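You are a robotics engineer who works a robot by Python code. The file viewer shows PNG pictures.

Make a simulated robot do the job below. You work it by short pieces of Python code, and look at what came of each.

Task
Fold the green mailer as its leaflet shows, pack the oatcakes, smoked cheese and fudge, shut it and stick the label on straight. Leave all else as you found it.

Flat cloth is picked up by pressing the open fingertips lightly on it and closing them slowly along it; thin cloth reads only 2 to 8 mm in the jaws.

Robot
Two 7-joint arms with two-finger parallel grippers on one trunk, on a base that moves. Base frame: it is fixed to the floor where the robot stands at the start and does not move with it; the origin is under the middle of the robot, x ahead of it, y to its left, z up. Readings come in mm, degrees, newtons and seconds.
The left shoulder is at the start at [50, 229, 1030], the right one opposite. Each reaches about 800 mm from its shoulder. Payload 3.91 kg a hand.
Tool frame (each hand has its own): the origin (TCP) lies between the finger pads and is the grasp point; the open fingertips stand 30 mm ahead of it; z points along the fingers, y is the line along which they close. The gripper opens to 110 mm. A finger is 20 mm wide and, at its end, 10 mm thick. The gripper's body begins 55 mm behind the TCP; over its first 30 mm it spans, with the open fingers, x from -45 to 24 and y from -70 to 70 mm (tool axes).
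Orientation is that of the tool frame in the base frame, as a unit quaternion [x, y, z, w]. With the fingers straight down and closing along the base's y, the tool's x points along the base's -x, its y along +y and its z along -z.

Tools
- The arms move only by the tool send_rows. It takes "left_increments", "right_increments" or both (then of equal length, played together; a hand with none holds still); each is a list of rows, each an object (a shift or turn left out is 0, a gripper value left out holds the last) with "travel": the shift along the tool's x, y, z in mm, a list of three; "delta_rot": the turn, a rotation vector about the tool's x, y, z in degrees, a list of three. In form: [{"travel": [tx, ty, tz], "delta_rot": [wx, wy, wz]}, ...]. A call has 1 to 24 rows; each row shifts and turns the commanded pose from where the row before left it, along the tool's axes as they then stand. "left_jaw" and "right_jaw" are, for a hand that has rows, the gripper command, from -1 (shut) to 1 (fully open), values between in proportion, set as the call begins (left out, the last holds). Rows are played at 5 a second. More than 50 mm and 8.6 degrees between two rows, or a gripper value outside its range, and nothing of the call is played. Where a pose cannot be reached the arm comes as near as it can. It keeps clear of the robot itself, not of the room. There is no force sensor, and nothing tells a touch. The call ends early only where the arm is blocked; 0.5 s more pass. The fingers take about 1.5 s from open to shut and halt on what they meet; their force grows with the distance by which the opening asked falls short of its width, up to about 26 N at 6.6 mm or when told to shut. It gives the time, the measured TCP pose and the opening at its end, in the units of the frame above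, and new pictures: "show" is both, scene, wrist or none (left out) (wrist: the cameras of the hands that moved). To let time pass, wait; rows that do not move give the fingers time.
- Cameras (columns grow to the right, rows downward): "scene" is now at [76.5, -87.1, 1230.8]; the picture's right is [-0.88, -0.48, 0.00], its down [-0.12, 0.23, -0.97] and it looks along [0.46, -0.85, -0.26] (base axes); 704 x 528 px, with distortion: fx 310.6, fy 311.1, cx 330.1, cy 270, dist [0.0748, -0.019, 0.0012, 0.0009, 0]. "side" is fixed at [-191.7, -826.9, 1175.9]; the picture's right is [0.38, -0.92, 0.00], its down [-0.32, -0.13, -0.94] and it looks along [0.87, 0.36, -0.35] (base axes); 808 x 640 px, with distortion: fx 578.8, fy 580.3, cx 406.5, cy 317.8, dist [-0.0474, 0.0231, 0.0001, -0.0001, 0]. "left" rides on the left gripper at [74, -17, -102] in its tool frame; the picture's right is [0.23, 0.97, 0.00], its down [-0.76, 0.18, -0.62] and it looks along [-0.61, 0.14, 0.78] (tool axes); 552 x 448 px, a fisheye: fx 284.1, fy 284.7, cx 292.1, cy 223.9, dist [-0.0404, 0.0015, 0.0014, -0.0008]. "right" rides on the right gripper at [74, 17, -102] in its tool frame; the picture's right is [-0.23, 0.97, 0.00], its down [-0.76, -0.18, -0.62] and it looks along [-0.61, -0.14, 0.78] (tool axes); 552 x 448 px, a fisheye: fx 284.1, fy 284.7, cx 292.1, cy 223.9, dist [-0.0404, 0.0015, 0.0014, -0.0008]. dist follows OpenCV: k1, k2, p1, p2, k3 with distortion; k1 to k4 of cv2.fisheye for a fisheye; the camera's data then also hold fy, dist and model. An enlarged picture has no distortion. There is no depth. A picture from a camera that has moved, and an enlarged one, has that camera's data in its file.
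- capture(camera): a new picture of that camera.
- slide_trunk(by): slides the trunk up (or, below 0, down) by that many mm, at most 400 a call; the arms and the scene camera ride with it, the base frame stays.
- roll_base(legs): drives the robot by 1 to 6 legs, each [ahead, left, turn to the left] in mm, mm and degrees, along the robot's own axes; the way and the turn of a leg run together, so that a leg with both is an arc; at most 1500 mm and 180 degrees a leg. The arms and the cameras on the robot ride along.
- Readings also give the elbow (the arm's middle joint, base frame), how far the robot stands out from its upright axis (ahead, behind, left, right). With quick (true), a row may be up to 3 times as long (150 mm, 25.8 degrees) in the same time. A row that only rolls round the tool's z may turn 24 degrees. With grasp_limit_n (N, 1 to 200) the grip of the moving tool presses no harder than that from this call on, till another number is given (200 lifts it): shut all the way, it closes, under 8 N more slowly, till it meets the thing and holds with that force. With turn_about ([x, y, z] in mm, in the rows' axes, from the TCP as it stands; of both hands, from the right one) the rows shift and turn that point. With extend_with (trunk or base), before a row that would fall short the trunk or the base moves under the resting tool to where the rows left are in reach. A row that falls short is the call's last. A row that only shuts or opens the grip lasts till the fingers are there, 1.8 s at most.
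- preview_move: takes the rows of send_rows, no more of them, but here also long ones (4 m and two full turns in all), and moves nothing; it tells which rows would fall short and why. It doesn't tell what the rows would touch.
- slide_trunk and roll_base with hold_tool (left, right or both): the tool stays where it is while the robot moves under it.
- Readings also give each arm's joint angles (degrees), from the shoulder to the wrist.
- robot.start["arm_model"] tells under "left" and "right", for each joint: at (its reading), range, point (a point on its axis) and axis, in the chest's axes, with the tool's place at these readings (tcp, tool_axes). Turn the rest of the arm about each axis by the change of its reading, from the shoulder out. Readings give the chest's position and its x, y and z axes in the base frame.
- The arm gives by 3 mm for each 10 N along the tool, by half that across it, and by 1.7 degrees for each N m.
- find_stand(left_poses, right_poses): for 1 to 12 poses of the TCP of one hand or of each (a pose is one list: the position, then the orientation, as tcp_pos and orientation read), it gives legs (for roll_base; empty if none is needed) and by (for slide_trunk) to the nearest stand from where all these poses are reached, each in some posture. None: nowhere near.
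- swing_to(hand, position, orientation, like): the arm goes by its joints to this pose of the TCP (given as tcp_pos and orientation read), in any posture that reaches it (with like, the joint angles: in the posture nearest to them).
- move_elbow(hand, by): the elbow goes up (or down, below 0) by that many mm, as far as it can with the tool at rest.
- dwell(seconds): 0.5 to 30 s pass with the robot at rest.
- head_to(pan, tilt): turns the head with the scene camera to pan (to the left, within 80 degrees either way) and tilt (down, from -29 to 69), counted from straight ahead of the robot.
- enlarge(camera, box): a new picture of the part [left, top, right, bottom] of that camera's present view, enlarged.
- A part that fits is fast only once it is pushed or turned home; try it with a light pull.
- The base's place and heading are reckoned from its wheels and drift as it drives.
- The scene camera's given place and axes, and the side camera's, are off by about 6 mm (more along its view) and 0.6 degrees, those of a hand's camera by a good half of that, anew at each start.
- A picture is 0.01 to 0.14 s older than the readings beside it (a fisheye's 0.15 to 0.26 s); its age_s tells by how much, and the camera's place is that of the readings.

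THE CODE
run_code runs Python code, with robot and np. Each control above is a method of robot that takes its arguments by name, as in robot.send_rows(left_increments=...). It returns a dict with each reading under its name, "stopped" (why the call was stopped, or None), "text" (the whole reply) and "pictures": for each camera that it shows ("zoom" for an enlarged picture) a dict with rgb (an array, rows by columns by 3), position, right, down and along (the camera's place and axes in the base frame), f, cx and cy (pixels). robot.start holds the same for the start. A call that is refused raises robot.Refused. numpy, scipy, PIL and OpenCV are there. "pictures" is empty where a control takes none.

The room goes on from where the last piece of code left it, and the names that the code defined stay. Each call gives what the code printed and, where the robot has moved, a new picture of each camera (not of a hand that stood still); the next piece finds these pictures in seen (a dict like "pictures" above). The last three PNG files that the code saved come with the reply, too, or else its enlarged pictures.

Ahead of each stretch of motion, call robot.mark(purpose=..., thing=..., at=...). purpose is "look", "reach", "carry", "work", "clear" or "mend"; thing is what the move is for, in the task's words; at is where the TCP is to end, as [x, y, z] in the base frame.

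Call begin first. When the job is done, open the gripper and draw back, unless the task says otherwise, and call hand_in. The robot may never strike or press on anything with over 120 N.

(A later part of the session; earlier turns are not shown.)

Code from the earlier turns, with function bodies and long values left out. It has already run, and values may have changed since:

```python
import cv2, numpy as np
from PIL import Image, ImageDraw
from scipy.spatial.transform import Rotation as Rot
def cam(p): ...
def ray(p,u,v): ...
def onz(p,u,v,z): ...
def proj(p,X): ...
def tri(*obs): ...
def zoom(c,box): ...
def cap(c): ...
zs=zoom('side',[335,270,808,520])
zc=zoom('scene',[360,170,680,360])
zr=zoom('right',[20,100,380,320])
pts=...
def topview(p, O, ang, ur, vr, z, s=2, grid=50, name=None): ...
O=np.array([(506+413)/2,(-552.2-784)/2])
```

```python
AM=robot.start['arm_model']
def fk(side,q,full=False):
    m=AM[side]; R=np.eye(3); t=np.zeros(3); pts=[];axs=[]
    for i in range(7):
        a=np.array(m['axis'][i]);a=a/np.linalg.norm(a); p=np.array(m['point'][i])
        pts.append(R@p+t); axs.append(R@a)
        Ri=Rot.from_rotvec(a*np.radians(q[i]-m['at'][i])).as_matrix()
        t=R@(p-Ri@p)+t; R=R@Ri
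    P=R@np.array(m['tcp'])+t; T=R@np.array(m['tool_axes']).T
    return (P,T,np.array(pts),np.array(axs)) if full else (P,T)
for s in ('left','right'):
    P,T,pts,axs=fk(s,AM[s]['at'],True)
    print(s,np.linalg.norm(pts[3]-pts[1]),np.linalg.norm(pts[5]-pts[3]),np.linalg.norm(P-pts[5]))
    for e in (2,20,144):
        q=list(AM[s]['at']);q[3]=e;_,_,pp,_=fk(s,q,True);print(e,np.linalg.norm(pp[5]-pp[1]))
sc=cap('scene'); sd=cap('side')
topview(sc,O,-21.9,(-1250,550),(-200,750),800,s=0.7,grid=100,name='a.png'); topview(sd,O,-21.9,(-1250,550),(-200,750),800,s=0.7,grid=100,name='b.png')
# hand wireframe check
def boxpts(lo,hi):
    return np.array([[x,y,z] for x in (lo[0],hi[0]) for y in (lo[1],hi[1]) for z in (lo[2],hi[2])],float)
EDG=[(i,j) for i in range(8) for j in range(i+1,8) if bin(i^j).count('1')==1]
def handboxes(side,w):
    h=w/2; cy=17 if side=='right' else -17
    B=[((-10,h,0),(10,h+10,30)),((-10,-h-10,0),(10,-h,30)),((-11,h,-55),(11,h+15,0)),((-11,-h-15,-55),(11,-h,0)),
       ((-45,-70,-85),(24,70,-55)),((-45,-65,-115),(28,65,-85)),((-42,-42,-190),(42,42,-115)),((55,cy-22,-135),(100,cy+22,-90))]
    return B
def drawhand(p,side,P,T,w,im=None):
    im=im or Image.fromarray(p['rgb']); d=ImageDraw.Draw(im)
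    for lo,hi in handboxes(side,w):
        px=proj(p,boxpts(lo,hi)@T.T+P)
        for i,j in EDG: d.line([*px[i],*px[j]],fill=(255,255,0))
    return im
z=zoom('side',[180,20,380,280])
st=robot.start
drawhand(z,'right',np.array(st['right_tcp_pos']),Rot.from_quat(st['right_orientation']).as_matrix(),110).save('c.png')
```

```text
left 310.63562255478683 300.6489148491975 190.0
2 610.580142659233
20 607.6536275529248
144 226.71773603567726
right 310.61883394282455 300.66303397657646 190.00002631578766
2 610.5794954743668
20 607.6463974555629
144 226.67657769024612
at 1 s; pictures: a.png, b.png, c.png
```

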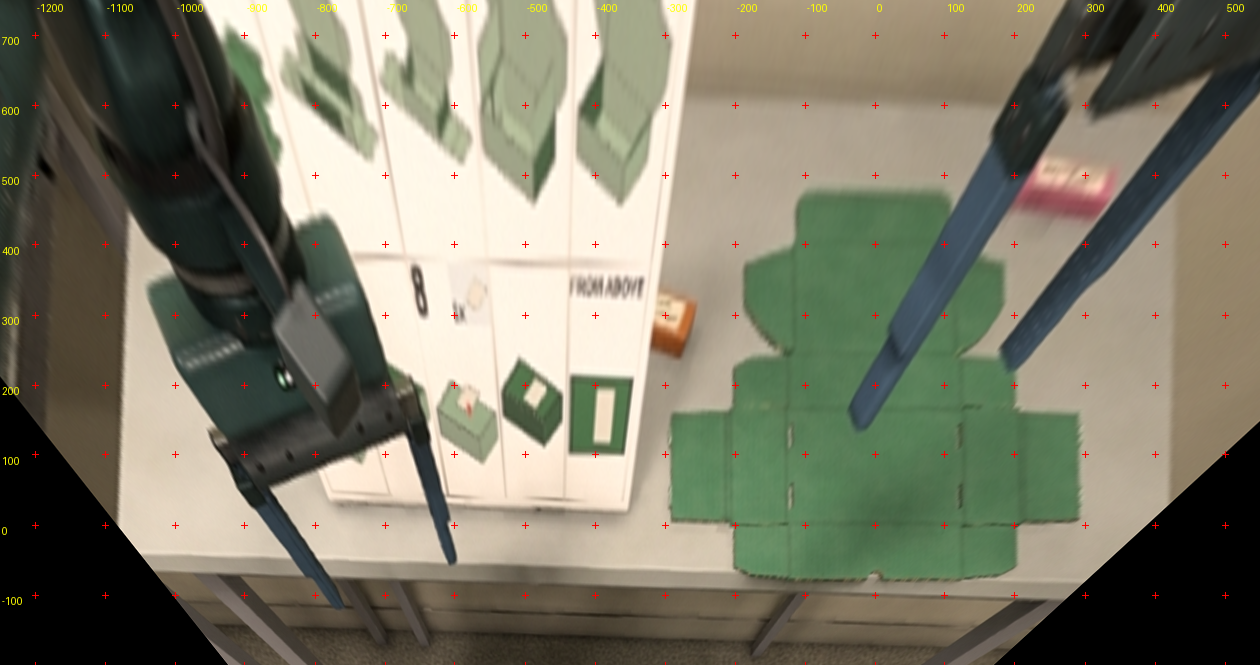

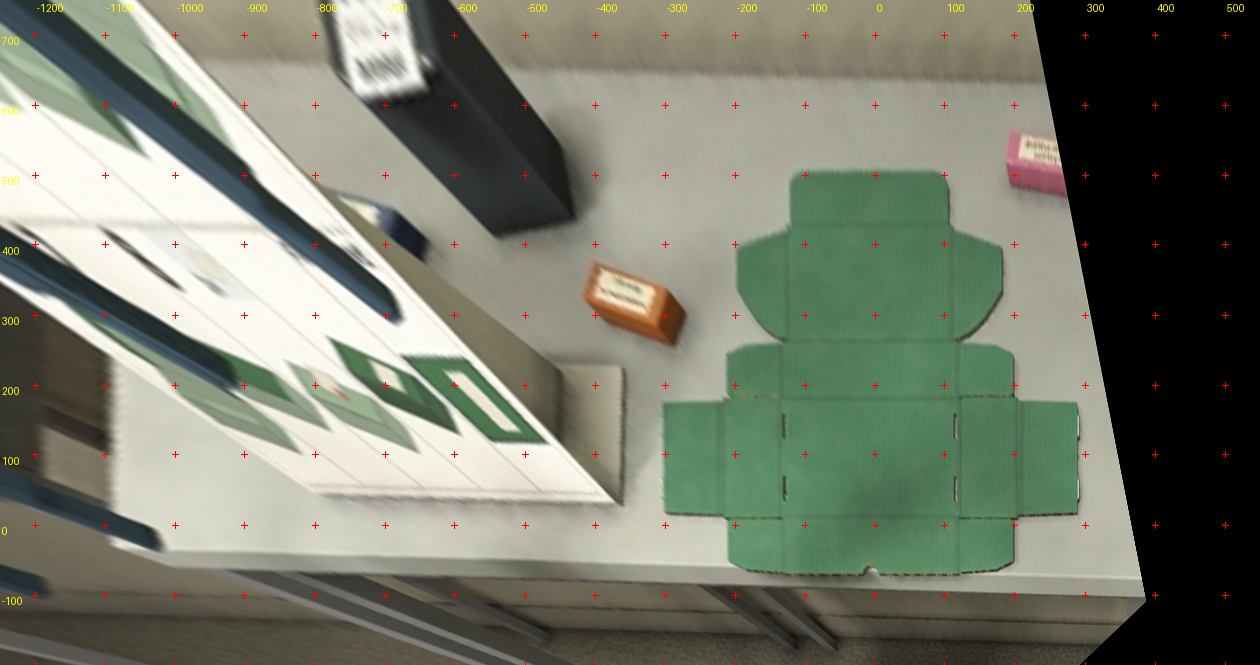

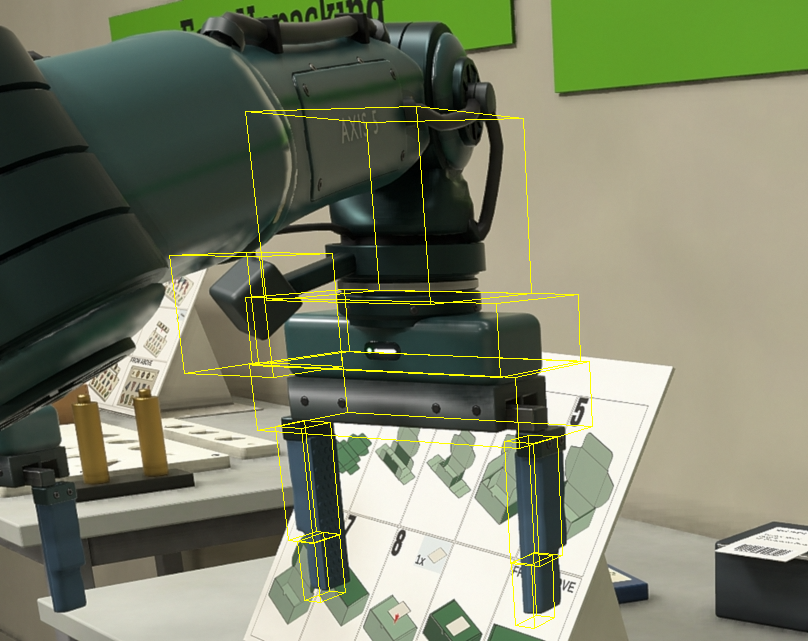

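```python
from scipy.optimize import least_squares
def ik(side,P,T,q0,wq=0.002):
    rg=np.array(AM[side]['range']); q0=np.clip(q0,rg[:,0]+1.1,rg[:,1]-1.1)
    def f(q):
        p,t=fk(side,q)
        return np.r_[(p-P),Rot.from_matrix(t@T.T).as_rotvec()*200,(q-q0)*wq]
    s=least_squares(f,q0,bounds=(rg[:,0]+1,rg[:,1]-1),max_nfev=60)
    return s.x,np.linalg.norm(s.fun[:6])
def frame(z,x):
    z=np.array(z,float);z/=np.linalg.norm(z);x=np.array(x,float);x=x-z*(x@z);x/=np.linalg.norm(x)
    return np.stack([x,np.cross(z,x),z],1)
def Rx(a): return Rot.from_euler('x',a,degrees=True).as_matrix()
def Ry(a): return Rot.from_euler('y',a,degrees=True).as_matrix()
def Rz(a): return Rot.from_euler('z',a,degrees=True).as_matrix()
# box frame (u,v,w) -> chest frame for a stand at v0, chest height zc
C=np.array([[0,1,0],[-1,0,0],[0,0,1.]])
def test(side,seq,v0,zc,u0=0):
    q=np.array(AM[side]['at'])
    prev=None
    for n,P,T in seq:
        Pc=C@(np.array(P,float)-[u0,v0,zc-800]); Tc=C@T
        if prev is None: prev=fk(side,q)
        rv=Rot.from_matrix(Tc@prev[1].T).as_rotvec()
        for s in np.linspace(0,1,6)[1:]:
            q,e=ik(side,prev[0]+(Pc-prev[0])*s,Rot.from_rotvec(rv*s).as_matrix()@prev[1],q,0.02)
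        prev=(Pc,Tc)
        el=C.T@fk(side,q,True)[2][3]+[u0,v0,zc-800]
        print(side,n,round(e,1),q.round(0),'elbow',el.round(0))
s=np.sin;c=np.cos;rad=np.radians
seqR=[('front0',(85,-30,40),frame((0,.34,-.94),(1,0,0))),('front1',(85,85,110),frame((0,.34,-.94),(1,0,0))),
('ear0',(145,210,33),frame((0,0,-1),(0,1,0))),('ear1',(170,210,55),frame((-.7,0,-.7),(0,1,0))),('wall',(190,145,55),frame((-.94,0.1,-.3),(0,-.3,1))),
('side0',(235,82,33),frame((0,0,-1),(0,1,0))),('side1',(125,82,80),frame((0,0,-1),(0,1,0)))]
seqL=[('hold',(-50,115,33),frame((0,0,-1),(0,-1,0))),('hold35',(-50,100,30),frame((0,.57,-.82),(0,-1,0)))]
for v0,zc in ((-380,1030),(-380,1150)):
    print(v0,zc);test('right',seqR,v0,zc);test('left',seqL,v0,zc)
```

```text
-380 1030
right front0 17.6 [-65. 146.  64. 136.  76. -68.  13.] elbow [387. -84. 335.]
right front1 16.6 [-65. 146.  72. 113.  88. -72. -11.] elbow [387. -85. 338.]
right ear0 72.9 [ -65.  146.   53.   88.  112.  -57. -136.] elbow [389. -84. 332.]
right ear1 39.9 [ -65.  146.   43.   75.  163.  -51. -171.] elbow [391. -84. 328.]
right wall 0.0 [ -65.  145.   17.   80.   44.   65. -152.] elbow [400. -88. 322.]
right side0 0.0 [-51. 146.  32. 103. -60.  56.  43.] elbow [ 393. -116.  384.]
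right side1 12.2 [-65. 146.  65. 102. -72.  74.  61.] elbow [387. -84. 335.]
left hold 0.0 [  82.   19.  -80.   84.  -98.   96. -116.] elbow [-310.  -33.  193.]
left hold35 0.0 [  81.   26.  -88.  113. -133.   89.  -93.] elbow [-348.  -47.  184.]
-380 1150
right front0 66.8 [-65. 146.  40. 135.  55. -45.  21.] elbow [392. -84. 448.]
right front1 47.5 [-65. 146.  52. 118.  75. -49.  -3.] elbow [389. -84. 451.]
right ear0 118.0 [ -65.  146.   38.   95.  110.  -36. -134.] elbow [392. -84. 447.]
right ear1 93.9 [ -65.  146.   32.   88.  160.  -29. -171.] elbow [394. -85. 446.]
right wall 71.5 [ -65.  146.   10.   92.   53.   50. -166.] elbow [399. -87. 442.]
right side0 16.2 [ -65.  146.   30.  102.  107.  -41. -131.] elbow [394. -85. 445.]
right side1 47.5 [ -65.  146.   46.  108.  102.  -49. -117.] elbow [390. -84. 449.]
left hold 0.0 [  72.   18.  -87.   79. -106.   84. -118.] elbow [-304.  -43.  258.]
left hold35 0.0 [  68.   25.  -96.  105. -148.   79.  -90.] elbow [-341.  -61.  241.]
at 1 s; pictures: none, as the robot has not moved
```

```python
def iksols(side,P,T,n=40,seed=0):
    rng=np.random.default_rng(seed); rg=np.array(AM[side]['range']); out=[]
    for i in range(n):
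        q0=rng.uniform(rg[:,0],rg[:,1]); q,e=ik(side,P,T,q0,0.0005)
        if e<1: out.append(q)
    return out
def margin(side,q):
    rg=np.array(AM[side]['range']); return np.min(np.minimum(q-rg[:,0],rg[:,1]-q))
def test(side,seq,v0,zc,q,u0=0):
    prev=None
    for n,P,T in seq:
        Pc=C@(np.array(P,float)-[u0,v0,zc-800]); Tc=C@T
        if prev is None: prev=fk(side,q)
        rv=Rot.from_matrix(Tc@prev[1].T).as_rotvec()
        for s in np.linspace(0,1,6)[1:]:
            q,e=ik(side,prev[0]+(Pc-prev[0])*s,Rot.from_rotvec(rv*s).as_matrix()@prev[1],q,0.02)
        prev=(Pc,Tc)
        el=C.T@fk(side,q,True)[2][3]+[u0,v0,zc-800]
        print(side,n,round(e,1),q.round(0),'elbow',el.round(0))
for n,P,T in seqR[:1]+seqR[2:3]+seqR[4:5]:
    print(n)
    for q in sorted(iksols('right',C@(np.array(P,float)-[0,-380,350]),C@T,30),key=lambda q:-margin('right',q))[:8]:
        print(q.round(0),(C.T@fk('right',q,True)[2][3]+[0,-380,350]).round(0))
```

```text
front0
[ 53.  34. -82. 128.  37. -97.  -3.] [ 384. -113.  190.]
[ 58.  34. -87. 128.  40. -94.   0.] [ 385. -102.  208.]
[  84.   30. -113.  128. -131.   78. -163.] [368. -54. 313.]
[  33.   28.  -62.  128.   26. -107.  -19.] [ 358. -169.  118.]
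[  30.   27.  -60.  128. -156.  108.  158.] [ 353. -177.  110.]
[  40.   31.  -70.  128. -149.  103.  168.] [ 372. -146.  144.]
[  -1.   -7.  -28.  128.  -17. -111.  -72.] [ 180. -320.   43.]
[  75.   32. -104.  128. -134.   84. -169.] [379. -69. 275.]
ear0
[  73.   18.  -81.   54. -105.   83.   36.] [305. -41. 264.]
[  66.   16.  -66.   54.   62.  -90. -146.] [296. -50. 235.]
[  62.   14.  -55.   54.   52.  -94. -149.] [285. -56. 215.]
[  61.   13.  -54.   54.   51.  -94. -149.] [285. -56. 214.]
[  56.    8.  -38.   54. -145.  100.   25.] [260. -66. 189.]
[  95.   11. -132.   54.  -59.   61.   33.] [275. -23. 361.]
[  97.    9. -140.   54.  -51.   58.   31.] [264. -22. 373.]
[  98.    8. -143.   54.  -47.   57.   29.] [259. -22. 377.]
wall
[  48.   45.  -63.   66.  -36.   64. -117.] [ 437. -153.  202.]
[  45.   44.  -57.   66.  -41.   65. -115.] [ 433. -157.  192.]
[  41.   42.  -49.   66.  -48.   68. -112.] [ 425. -162.  177.]
[  36.   38.  -38.   66.  -57.   72. -108.] [ 411. -169.  157.]
[  34.   35.  -30.   66.  -63.   75. -106.] [ 399. -172.  144.]
[  31.   31.  -22.   66.  -71.   80. -104.] [ 383. -174.  130.]
[  76.   46. -115.   66.    6.   58. -139.] [ 438. -109.  287.]
[  29.   23.   -7.   66.  -84.   88. -103.] [ 347. -174.  109.]
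at 1 s; pictures: none, as the robot has not moved
```

```python
robot.mark(purpose='reach', thing='green mailer', at=[545,-722,1070])
r=robot.slide_trunk(by=120)
r=robot.roll_base(legs=[[206,-499,-21.7]])
print(r['text'])
r=robot.head_to(pan=0,tilt=48)
print(r['pictures']['scene']['position'])
```

```text
time: 8.4
left_tcp_pos: [547.6, -708.4, 1071.1]
left_orientation: [0.181, 0.983, 0.0, 0.0]
left_gripper_width: 109.9
left_joint angles: [93.9, 6.3, -74.5, 74.9, -90.3, 106.4, -110.9]
left_elbow: [528.7, -419.8, 1175.1]
right_tcp_pos: [288.6, -1067.8, 1143.5]
right_orientation: [0.181, 0.983, 0.001, 0.001]
right_gripper_width: 110.0
right_joint angles: [-2.4, 115.3, 15.7, 99.4, 117.3, -97.6, 15.3]
right_elbow: [-2.7, -1023.7, 1284.9]
trunk travel left (down, up): [-369.0, 134.0]
robot x, y, heading: [101.9, -522.5, -20.9]
stands out: [525.0, 295.0, 310.0, 574.0]
chest position: [104.6, -521.1, 1149.9]
chest axes: [[0.9345, -0.356, 0.0002], [0.356, 0.9345, -0.0003], [-0.0001, 0.0003, 1.0]]
head pan, tilt: [-25.0, 29.9]
[ 210.2 -561.4 1296.2]
at 10 s; pictures: scene, right, left, side
```

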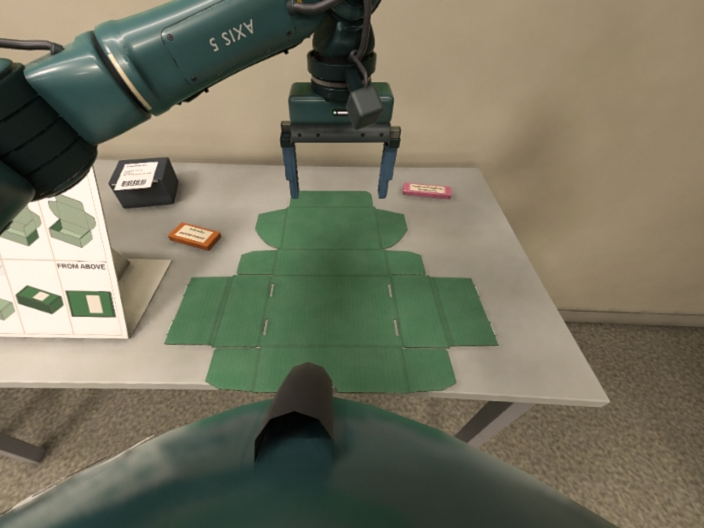

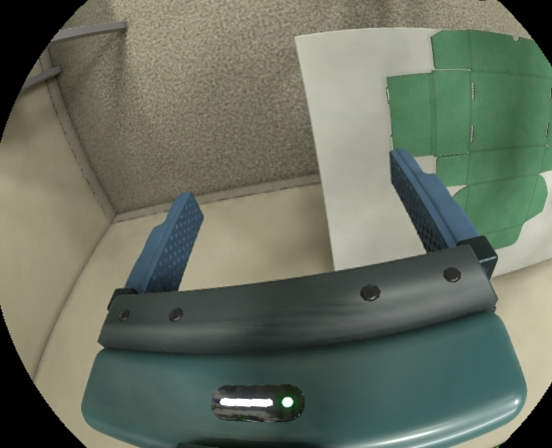

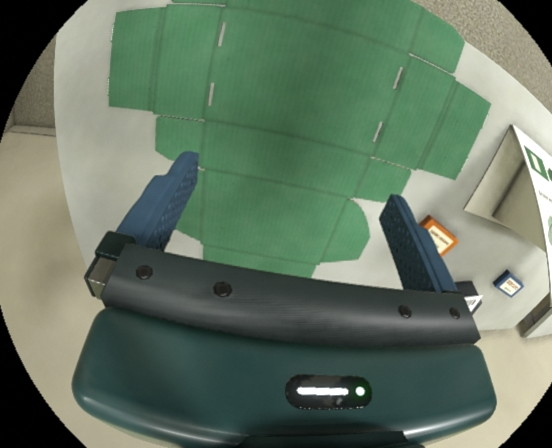

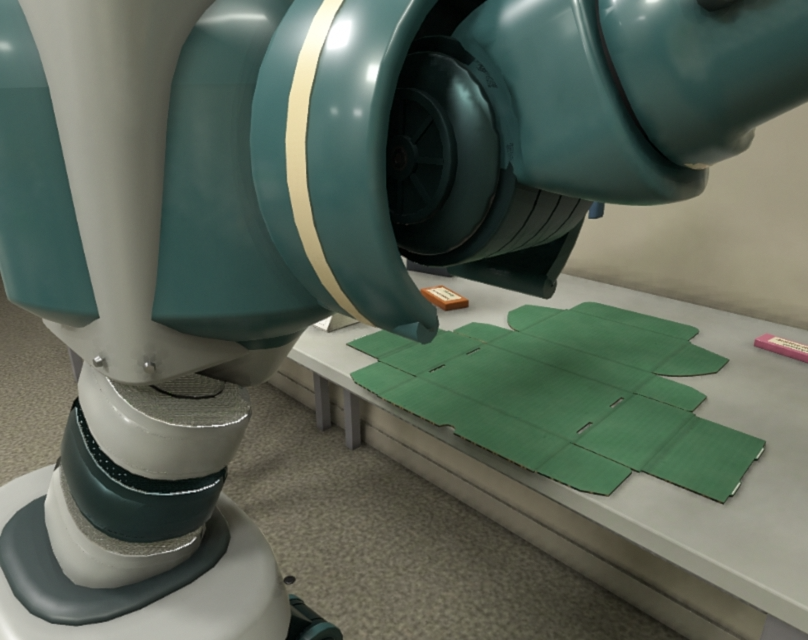

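```python
sc=zoom('scene',[150,170,510,410]); lc=cap('left'); rc=cap('right')
topview(sc,O,-21.9,(-330,330),(-120,480),803,name='a.png'); topview(lc,O,-21.9,(-330,330),(-120,480),803,name='b.png'); topview(rc,O,-21.9,(-330,330),(-120,480),803,name='c.png')
```

```text
at 10 s; pictures: a.png, b.png, c.png
```

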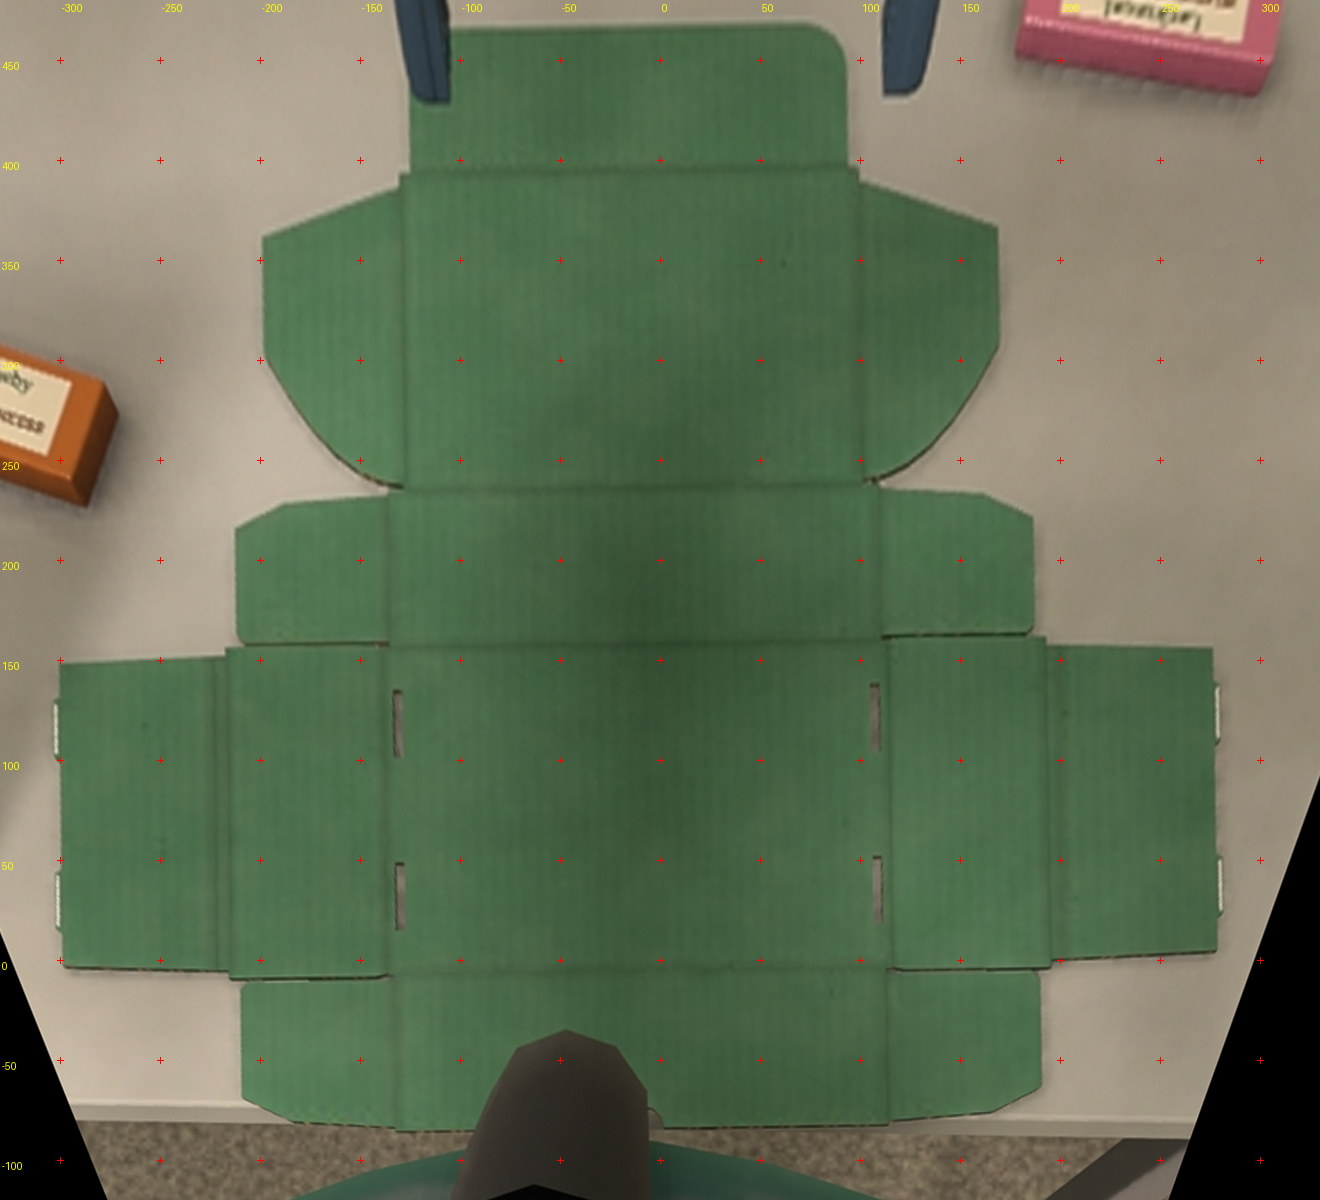

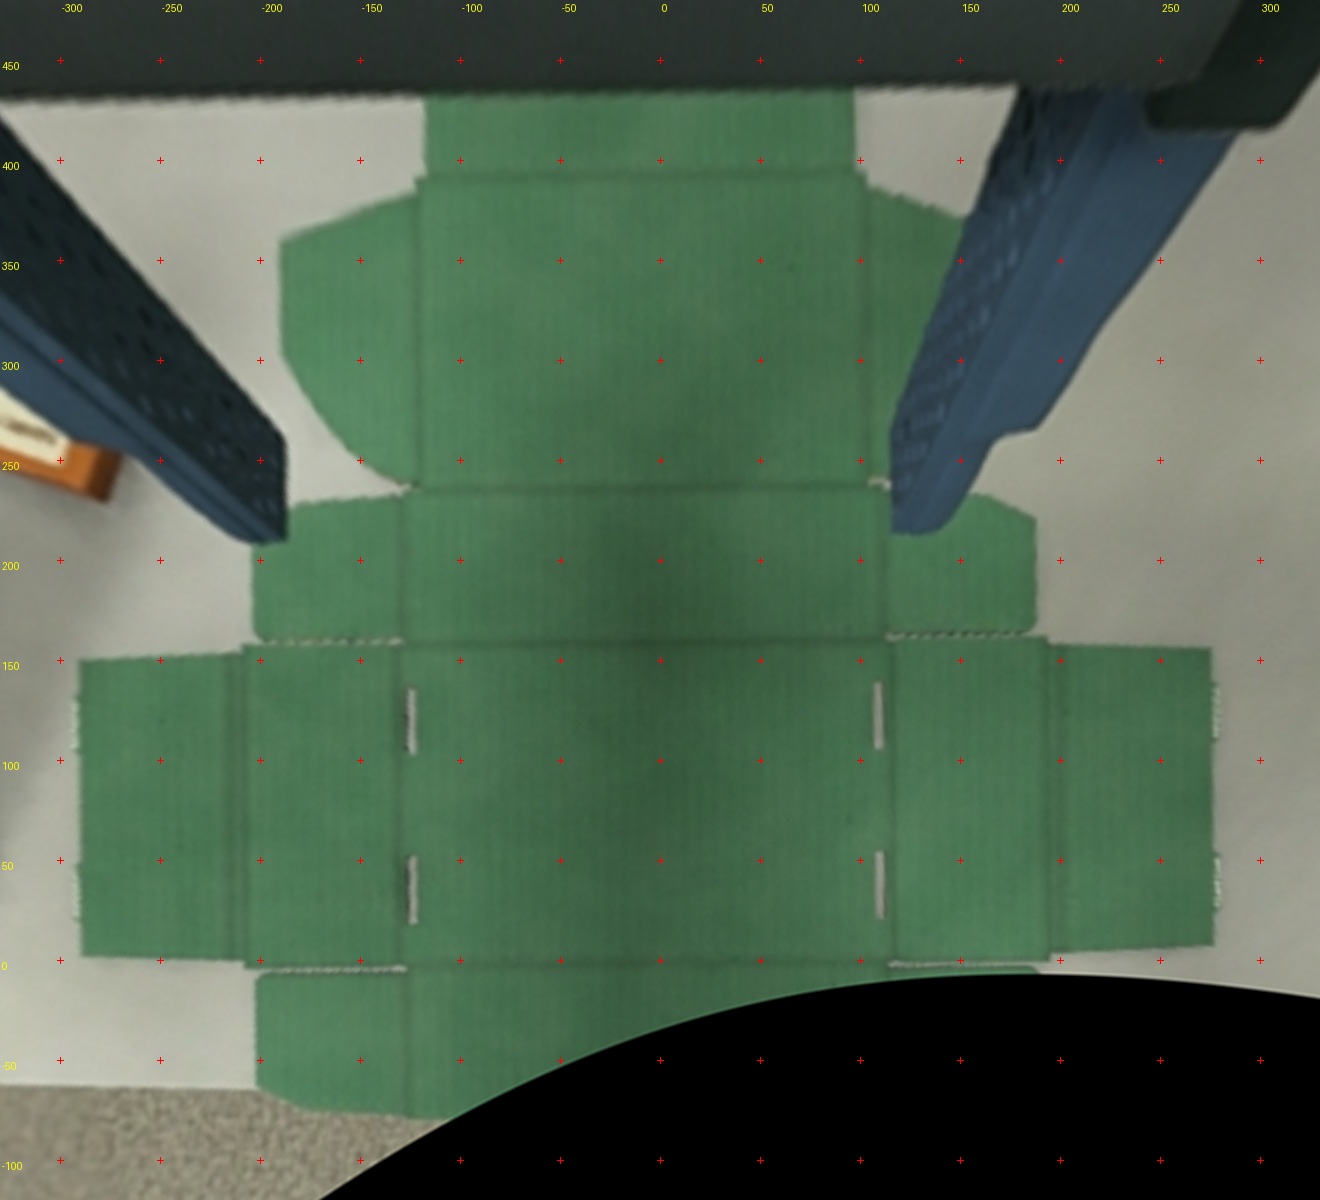

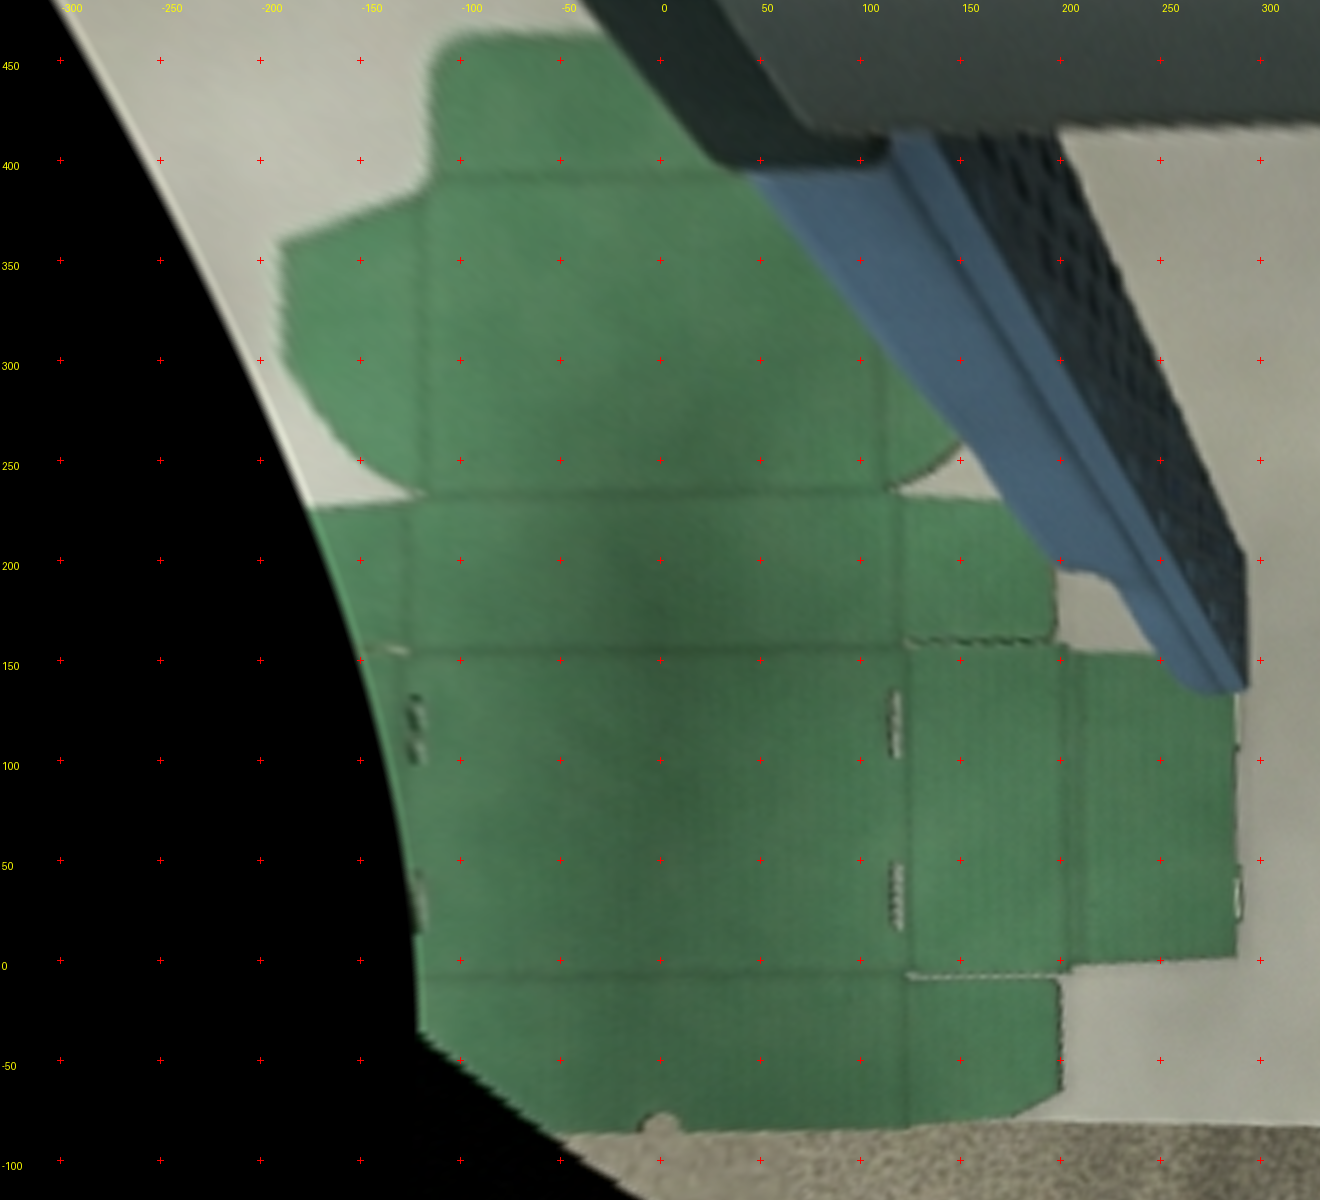

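```python
class S: pass
G=S(); G.cmd={}; G.last=None; G.log=[]
def setF(O3,ang):
    a=np.radians(ang); G.O=np.array(O3,float); G.ang=ang
    G.R=np.array([[np.sin(a),np.cos(a),0],[-np.cos(a),np.sin(a),0],[0,0,1.]])
def toW(P,T=None): 
    Pw=G.O+np.array(P,float)@G.R.T
    return Pw if T is None else (Pw,G.R@T)
def toF(P,T=None):
    Pf=(np.array(P,float)-G.O)@G.R
    return Pf if T is None else (Pf,G.R.T@T)
def meas(side,r=None):
    r=r or G.last; return np.array(r[side+'_tcp_pos'],float),Rot.from_quat(r[side+'_orientation']).as_matrix()
def sync(r,sides=('left','right')):
    G.last=r
    for s_ in sides: G.cmd[s_]=meas(s_,r)
def slerp(T0,T1,t): return T0@Rot.from_rotvec(Rot.from_matrix(T0.T@T1).as_rotvec()*t).as_matrix()
def angd(T0,T1): return np.degrees(np.linalg.norm(Rot.from_matrix(T0.T@T1).as_rotvec()))
def cur(side): return toF(*G.cmd[side])
def path(side,wps,step=40,rot=7.5,start=None,n=None):
    # waypoints in F -> dense list of poses in F
    P0,T0=start or cur(side); out=[]
    for w in wps:
        P1=np.array(w[0],float); T1=w[1] if w[1] is not None else T0
        st_=w[2] if len(w)>2 else step
        k=max(1,int(np.ceil(max(np.linalg.norm(P1-P0)/st_,angd(T0,T1)/rot)-1e-6)))
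        if n: k=max(k,n)
        for i in range(1,k+1): out.append((P0+(P1-P0)*i/k,slerp(T0,T1,i/k)))
        P0,T0=P1,T1
    return out
def rows_of(side,poses):
    P,T=G.cmd[side]; rows=[]
    for Pf,Tf in poses:
        P1,T1=toW(Pf,Tf)
        rows.append({'travel':[float(x) for x in T.T@(P1-P)],'delta_rot':[float(x) for x in np.degrees(Rot.from_matrix(T.T@T1).as_rotvec())]}); P,T=P1,T1
    return rows
def jaw(w): return float(np.clip(w/55-1,-1,1))
def report(r=None):
    r=r or G.last
    for s_ in ('left','right'):
        P,T=toF(*meas(s_,r)); Pc,Tc=cur(s_)
        print(f"{s_:5s} P{P.round(1)} dev{(P-Pc).round(1)} rot{np.degrees(Rot.from_matrix(T@Tc.T).as_rotvec()).round(1)} w={r[s_+'_gripper_width']} q={np.round(r[s_+'_joint angles'])} el={toF(r[s_+'_elbow']).round(0)}")
    print('t',r['time'],'stopped',r['stopped'],'chest',toF(r['chest position']).round(1))
def go(L=None,R=None,lw=None,rw=None,show=None,quiet=False,**kw):
    n=max(len(L or []),len(R or []))
    if L: L=list(L)+[L[-1]]*(n-len(L))
    if R: R=list(R)+[R[-1]]*(n-len(R))
    for i in range(0,n,24):
        a=dict(kw)
        if L: a['left_increments']=rows_of('left',L[i:i+24])
        if R: a['right_increments']=rows_of('right',R[i:i+24])
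        if L and lw is not None: a['left_jaw']=jaw(lw)
        if R and rw is not None: a['right_jaw']=jaw(rw)
        if show and i+24>=n: a['show']=show
        r=robot.send_rows(**a); G.last=r
        if L: G.cmd['left']=toW(*L[i:i+24][-1])
        if R: G.cmd['right']=toW(*R[i:i+24][-1])
        if r['stopped']:
            print('STOPPED',r['text']); break
    if not quiet: report(r)
    return r
def prev(L=None,R=None):
    a={}; n=max(len(L or []),len(R or []))
    if L: L=list(L)+[L[-1]]*(n-len(L))
    if R: R=list(R)+[R[-1]]*(n-len(R))
    idx=list(range(n)) if n<=24 else sorted(set(np.linspace(0,n-1,24).round().astype(int)))
    if L: a['left_increments']=rows_of('left',[L[i] for i in idx])
    if R: a['right_increments']=rows_of('right',[R[i] for i in idx])
    print(robot.preview_move(**a)['text'])
def mark(p,t,at): robot.mark(purpose=p,thing=t,at=[float(x) for x in toW(at)])
def swing(side,P,T,like=None):
    Pw,Tw=toW(P,T); a=dict(hand=side,position=[float(x) for x in Pw],orientation=[float(x) for x in Rot.from_matrix(Tw).as_quat()])
    if like is not None: a['like']=[float(x) for x in like]
    r=robot.swing_to(**a); sync(r,(side,)); report(r); return r
sync(r)
ev=np.array([np.cos(rad(-21.9)),np.sin(rad(-21.9))]); eu=np.array([ev[1],-ev[0]])
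setF([*(O-7*eu-4*ev),800],-21.4)
report()
G.views=[('scene',sc,None),('left',lc,meas('left')),('right',rc,meas('right'))]
def chestpose(P,T,r=None):
    r=r or G.last; Pw,Tw=toW(P,T); A=np.array(r['chest axes']); return A@(Pw-np.array(r['chest position'])),A@Tw
def track(side,poses,q=None,every=1,names=None):
    q=np.array(G.last[side+'_joint angles']) if q is None else np.array(q,float)
    for i,(P,T) in enumerate(poses):
        q,e=ik(side,*chestpose(P,T),q,0.02)
        if i%every==0 or i==len(poses)-1 or e>2: print(i,round(e,1),q.round(0),'margin',round(margin(side,q)))
    return q
TfR=frame((0,s(rad(15)),-c(rad(15))),(-1,0,0))
for q in sorted(iksols('right',*chestpose((160,-45,170),TfR),30),key=lambda q:-margin('right',q))[:10]: print(q.round(0))
```

```text
left  P[ 12.8 101.  270.9] dev[0. 0. 0.] rot[0. 0. 0.] w=109.9 q=[  94.    6.  -74.   75.  -90.  106. -111.] el=[-249.  -22.  375.]
right P[442.   -9.1 343.3] dev[0. 0. 0.] rot[0. 0. 0.] w=110.0 q=[ -2. 115.  16.  99. 117. -98.  15.] el=[ 507. -297.  485.]
t 9.7 stopped None chest [   0.1 -379.9  349.9]
[  64.   48.  -62.  141. -111.  107.   -7.]
[  69.   49.  -67.  141. -109.  104.   -5.]
[  75.   51.  -74.  141. -108.   99.   -4.]
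[-46. 141.  45. 141. -95.  57.   5.]
[-50. 138.  50. 141. -96.  62.   4.]
[-42. 144.  41. 141. -94.  53.   5.]
[-40. 146.  39. 141. -93.  50.   5.]
[  55.   44.  -53.  141.   66. -114.  170.]
[  57.   45.  -54.  141.   67. -113.  171.]
[  55.   44.  -53.  141. -114.  114.  -10.]
at 10 s; pictures: none, as the robot has not moved
```

```python
TL=frame((0,0,-1),(0,-1,0))
mark('reach','green mailer base panel',(-52,112,70))
r=go(L=path('left',[((-52,112,70),TL)],step=35))
G.views.append(('left',cap('left'),meas('left')))
mark('reach','green mailer front wall',(170,-20,130))
r=swing('right',(170,-20,130),TfR,like=[66,42,-72,132,-112,98,-5])
G.views.append(('right',cap('right'),meas('right')))
```

```text
left  P[-52.1 111.7  69.1] dev[-0.1 -0.3 -0.9] rot[-0.1 -0.  -0.1] w=109.9 q=[  78.   18.  -89.   82. -101.   86. -116.] el=[-311.  -37.  286.]
right P[442.   -9.2 343.3] dev[ 0.  -0.1  0. ] rot[0. 0. 0.] w=110.0 q=[ -2. 115.  16.  99. 117. -98.  15.] el=[ 507. -297.  485.]
t 11.5 stopped None chest [   0.1 -379.9  350.2]
left  P[-52.  112.1  69.3] dev[ 0.   0.1 -0.7] rot[-0.1 -0.  -0.1] w=109.9 q=[  78.   18.  -89.   82. -101.   86. -116.] el=[-311.  -37.  286.]
right P[169.3 -19.8 129. ] dev[0. 0. 0.] rot[0. 0. 0.] w=110.0 q=[  66.   53.  -73.  136. -116.   96.  -11.] el=[ 461. -138.  273.]
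t 17.5 stopped None chest [   0.1 -379.9  350.3]
at 18 s; pictures: scene, right, left, side
```

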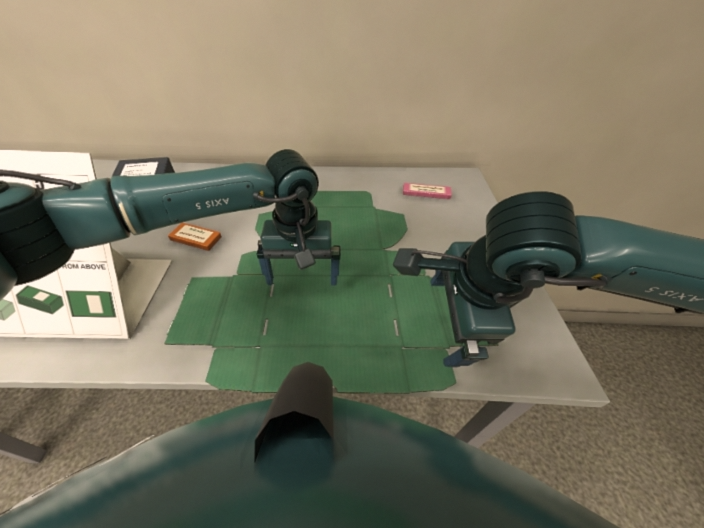

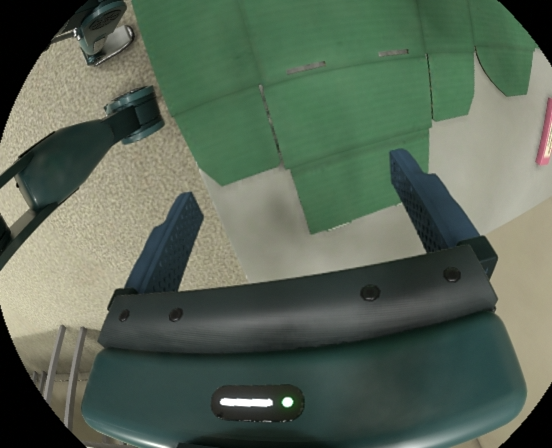

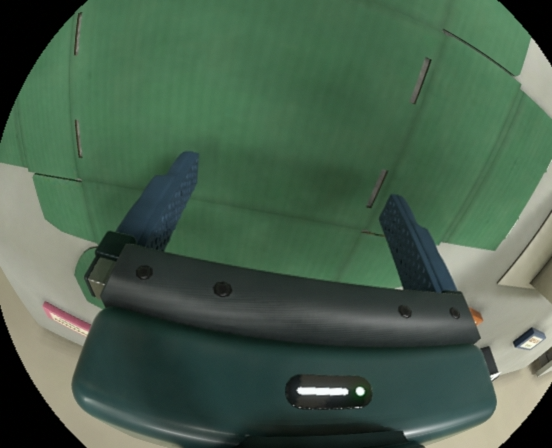

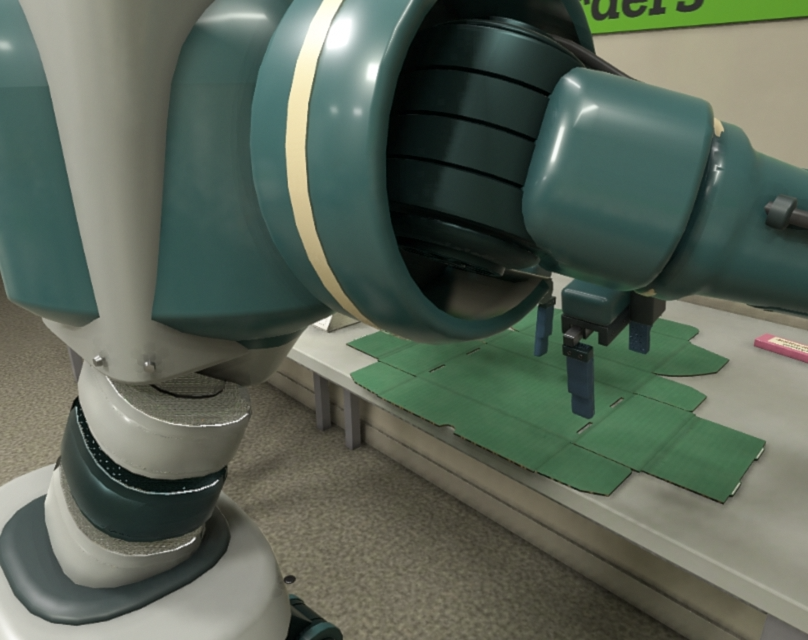

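```python
from scipy.ndimage import map_coordinates, gaussian_filter
G.corr={k:np.zeros(6) for k in ('scene','left','right','side')}
def fix(p,name,x=None):
    x=G.corr[name] if x is None else x
    A=np.stack([p['right'],p['down'],p['along']],1); U,_,Vt=np.linalg.svd(A); A=U@Vt
    A2=A@Rot.from_rotvec(np.radians(x[3:])).as_matrix(); q=dict(p)
    q['position']=np.array(p['position'])+A@x[:3]; q['right'],q['down'],q['along']=A2.T; return q
def green(p):
    im=p['rgb'].astype(float); return (im[...,1]-im[...,0])
# straight outline edges of the blank's right half: (u0,v0,u1,v1), outside is to the right of the direction
D0=dict(W=125.2,D=164,H=78.5,Hb=78,Ld=158,Tk=72,Lw=114,Df=183.8,Tw=109.3,E=199.8,I=288.3,su=119.3,sv=43.5)
def edges(d):
    D=d['D']; vl=D+d['Hb']; vt=vl+d['Ld']; E=[]
    E+=[(20,-d['H'],115,-d['H']),(d['E'],-55,d['E'],-10),(d['I'],9,d['I'],20),(d['I'],60,d['I'],104),(d['I'],144,d['I'],155),(d['E'],D+10,d['E'],D+55),
        (d['Df'],vl+72,d['Df'],vl+120),(d['Tw'],vt+6,d['Tw'],vt+45),(85,vt+d['Tk'],5,vt+d['Tk']),(220,4.6+d.get('a',0),280,6.0+d.get('a',0)),(280,D-6.0-d.get('a',0),220,D-4.6-d.get('a',0))]
    sw=d.get('sw',2.4); sl=d.get('sl',17)
    for vc in (D/2-d['sv'],D/2+d['sv']):
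        E+=[(d['su']-sw,vc-13,d['su']-sw,vc+13),(d['su']+sw,vc+13,d['su']+sw,vc-13),(d['su']+.5,vc-sl,d['su']-.5,vc-sl),(d['su']-.5,vc+sl,d['su']+.5,vc+sl)]
    E+=[(-c_,d_,-a_,b_) for a_,b_,c_,d_ in E]
    return np.array(E,float)
def samples(d,k=4):
    E=edges(d); t=(np.arange(k)+.5)/k
    P=(E[:,None,:2]*(1-t[None,:,None])+E[:,None,2:]*t[None,:,None]).reshape(-1,2)
    dr=E[:,2:]-E[:,:2]; dr/=np.linalg.norm(dr,axis=1)[:,None]; N=np.repeat(np.stack([dr[:,1],-dr[:,0]],1),k,0)
    return P,N
def b2w(P,pose):
    # pose: u,v,yaw,height in F
    P=np.atleast_2d(P); Q=np.c_[P[:,:2],np.zeros(len(P))]@Rz(pose[2]).T+[pose[0],pose[1],pose[3]]; return toW(Q)
def findedges(p,name,d,pose,rng_=8):
    q=fix(p,name); g=green(p); P,N=samples(d); ts=np.arange(-rng_,rng_+.01,.25); obs=[]
    im=p['rgb'].astype(float)
    for i in range(len(P)):
        X=b2w(P[i]+ts[:,None]*N[i],pose)
        if ((X-q['position'])@q['along']).min()<20: continue
        px=proj(q,X)
        if px.min()<2 or px[:,0].max()>g.shape[1]-3 or px[:,1].max()>g.shape[0]-3: continue
        pr=map_coordinates(g,[px[:,1],px[:,0]],order=3,prefilter=False); col=[map_coordinates(im[...,j],[px[:,1],px[:,0]],order=1) for j in range(3)]
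        if ((col[2]>col[1]+4)|(col[0]+col[1]+col[2]<25)).any(): continue
        dp=-np.gradient(gaussian_filter(pr,2)); j=np.argmax(dp)
        if j<4 or j>len(ts)-5: continue
        if pr[max(0,j-10)]-pr[min(len(ts)-1,j+8)]<18: continue
        obs.append((i,*px[j]))
    return np.array(obs)
def plane_pts(q,px,z):
    fx=q['f'];fy=q.get('fy',fx);K=np.array([[fx,0,q['cx']],[0,fy,q['cy']],[0,0,1.]]); pt=np.array(px,float).reshape(-1,1,2); dd=q.get('dist')
    if dd is None: xy=(pt[:,0]-[q['cx'],q['cy']])/[fx,fy]
    elif 'fish' in q['model']: xy=cv2.fisheye.undistortPoints(pt,K,np.array(dd,float))[:,0]
    else: xy=cv2.undistortPoints(pt,K,np.array(dd,float))[:,0]
    dr=xy[:,:1]*q['right']+xy[:,1:]*q['down']+q['along']; return q['position']+dr*((z-q['position'][2])/dr[:,2])[:,None]
def view_res(q,o,d,pose):
    P,N=samples(d); X=toF(plane_pts(q,o[:,1:],G.O[2]+pose[3])); X=((X-[pose[0],pose[1],0])@Rz(pose[2]))[:,:2]; i=o[:,0].astype(int)
    return ((X-P[i])*N[i]).sum(1)
G.views.append(('side',zs,None))
OB=[]
init=[(-3,0,0,3),(0,2,0,-3),(7,-2,0,3),(0,0,0,0),(5,0,0,0),(5,10,-.5,7)]
for (name,p,_),p0 in zip(G.views,init):
    pose=np.array(p0,float)
    for rg in (9,4,2.5):
        o=findedges(p,name,D0,pose,rg)
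        sol=least_squares(lambda x:view_res(fix(p,name),o,D0,x),pose,loss='soft_l1',f_scale=.7); pose=sol.x
    print(name,len(o),pose.round(1),np.std(sol.fun).round(2)); OB.append(o)
```

```text
scene 149 [-3.1 -1.5  0.3  3.3] 0.31
left 123 [ 0.1  2.   0.  -3.9] 0.38
right 24 [ 6.1 -3.5  0.1  3.4] 0.35
left 89 [-0.2  1.7 -0.  -2.7] 0.48
right 64 [ 5.9 -2.9  0.1  2.3] 0.37
side 141 [ 9.5  3.6 -0.4  9. ] 0.64
at 18 s; pictures: none, as the robot has not moved
```

```python
mark('work','green mailer base panel (hold down)',(-50,112,29))
r=go(L=path('left',[((-50,112,40),TL,20),((-50,112,29),TL,4)]))
r=robot.dwell(seconds=0.5); G.last=r; report()
```

```text
left  P[-51.3 112.3  33.9] dev[-1.3  0.3  4.9] rot[0.1 0.  0.1] w=109.8 q=[  74.   17.  -91.   79. -104.   82. -117.] el=[-305.  -40.  268.]
right P[169.1 -20.4 129.4] dev[-0.2 -0.6  0.4] rot[0.2 0.  0. ] w=110.0 q=[  66.   53.  -73.  136. -116.   96.  -11.] el=[ 464. -137.  272.]
t 18.8 stopped None chest [  -0.2 -380.1  349.1]
left  P[-51.3 112.3  33.8] dev[-1.3  0.3  4.8] rot[0.  0.  0.1] w=109.8 q=[  74.   17.  -91.   79. -104.   82. -117.] el=[-305.  -40.  268.]
right P[169.1 -20.4 129.1] dev[-0.2 -0.6  0.1] rot[0.2 0.  0. ] w=110.0 q=[  66.   53.  -73.  136. -116.   96.  -11.] el=[ 462. -137.  273.]
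t 19.3 stopped None chest [  -0.3 -380.   349. ]
at 19 s; pictures: scene, left, side
```

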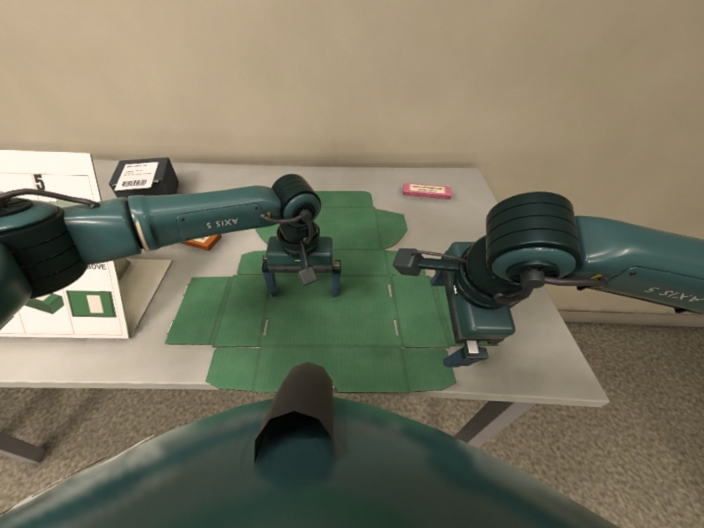

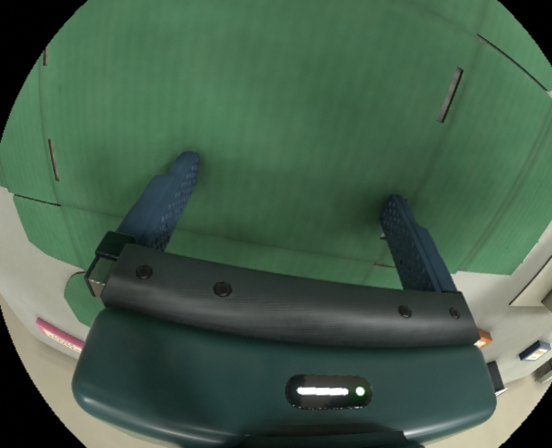

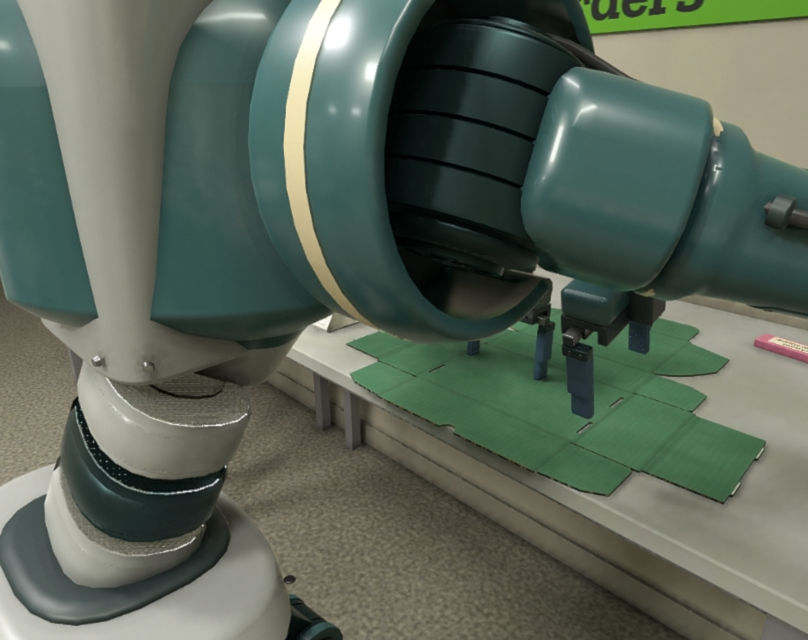

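```python
G.views.append(('left',cap('left'),meas('left')))
pose=np.array([0,1,0,-3.]); 
for rg in (6,3):
    o=findedges(G.views[-1][1],'left',D0,pose,rg); pose=least_squares(lambda x:view_res(fix(G.views[-1][1],'left'),o,D0,x),pose,loss='soft_l1',f_scale=.7).x
print(len(o),pose); OB.append(o)
keys=['D','H','Ld','Tk','Df','Tw','E','I','su','sv','a','sw','sl']; D0.update(a=0,sw=2.4,sl=17)
names=['scene','left','right','side']; sig={'scene':[5,5,8,.5,.5,.5],'side':[9,9,10,.8,.8,.8],'left':[3,3,4,.3,.3,.3],'right':[3,3,4,.3,.3,.3]}
def unpack(x):
    cr={n:x[6*i:6*i+6] for i,n in enumerate(names)}; pose=np.r_[x[24:27],3.8]; d=dict(D0)
    for i,k in enumerate(keys): d[k]=D0[k]+x[27+i]
    return cr,pose,d
def f(x):
    cr,pose,d=unpack(x); res=[]
    for (name,p,_),o in zip(G.views,OB): res.append(view_res(fix(p,name,cr[name]),o,d,pose)/(1.0 if name!='side' else 3))
    for n in names: res.append(cr[n]/sig[n])
    res.append(x[27:]/5)
    return np.concatenate(res)
sol=least_squares(f,np.zeros(27+len(keys)),loss='soft_l1',f_scale=1.5)
cr,pose,d=unpack(sol.x); print(cr,pose,{k:round(v,1) for k,v in d.items()})
for (name,p,_),o in zip(G.views,OB): print(name,np.std(view_res(fix(p,name,cr[name]),o,d,pose)).round(2))
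J=sol.jac; print('sd',np.sqrt(np.diag(np.linalg.inv(J.T@J))).round(1))
G.corr=cr; DB=d; G.pose=pose
def drawfing(p,side,P,T,w,im=None):
    im=im or Image.fromarray(p['rgb']); dd=ImageDraw.Draw(im)
    for lo,hi in handboxes(side,w)[:2]:
        px=proj(p,boxpts(lo,hi)@T.T+P)
        for i,j in EDG: dd.line([*px[i],*px[j]],fill=(255,255,0))
    return im
ims=[]
for side,box in (('left',[140,130,230,220]),('left',[360,180,450,270]),('right',[140,175,230,265]),('right',[370,130,460,220])):
    z=zoom(side,box); ims.append(np.array(drawfing(fix(z,side),side,*meas(side),110)))
Image.fromarray(np.vstack([np.hstack(ims[:2]),np.hstack(ims[2:])])).save('a.png')
z=zoom('scene',[250,250,360,320]); drawfing(fix(z,'scene'),'left',*meas('left'),110).save('b.png')
```

```text
57 [-0.53  2.12 -0.09 -2.92]
{'scene': array([9.43, 2.22, 1.33, 0.16, 0.13, 0.16]), 'left': array([-7.22, -0.85, -8.26, -0.04,  0.18,  0.01]), 'right': array([ 2.56,  0.01, -0.35, -0.14, -0.25, -0.05]), 'side': array([ 3.81,  4.02,  1.45, -0.15, -0.68, -0.02])} [ 7.14 -2.18  0.08  3.8 ] {'W': 125.2, 'D': np.float64(163.8), 'H': np.float64(77.8), 'Hb': 78, 'Ld': np.float64(158.2), 'Tk': np.float64(72.2), 'Lw': 114, 'Df': np.float64(183.3), 'Tw': np.float64(109.1), 'E': np.float64(198.8), 'I': np.float64(287.1), 'su': np.float64(118.8), 'sv': np.float64(43.1), 'a': np.float64(-0.2), 'sw': np.float64(2.5), 'sl': np.float64(17.0)}
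scene 0.2
left 0.29
right 0.28
left 0.32
right 0.2
side 0.31
left 0.36
sd [1.6 1.6 0.9 0.1 0.1 0.1 0.7 0.9 0.7 0.1 0.1 0.1 1.3 1.1 0.7 0.2 0.2 0.1
 3.5 1.7 1.9 0.1 0.2 0.1 0.7 2.2 0.2 3.9 2.  3.7 3.7 0.3 0.3 0.2 0.3 0.2
 0.1 2.  0.1 0.1]
at 19 s; pictures: a.png, b.png
```

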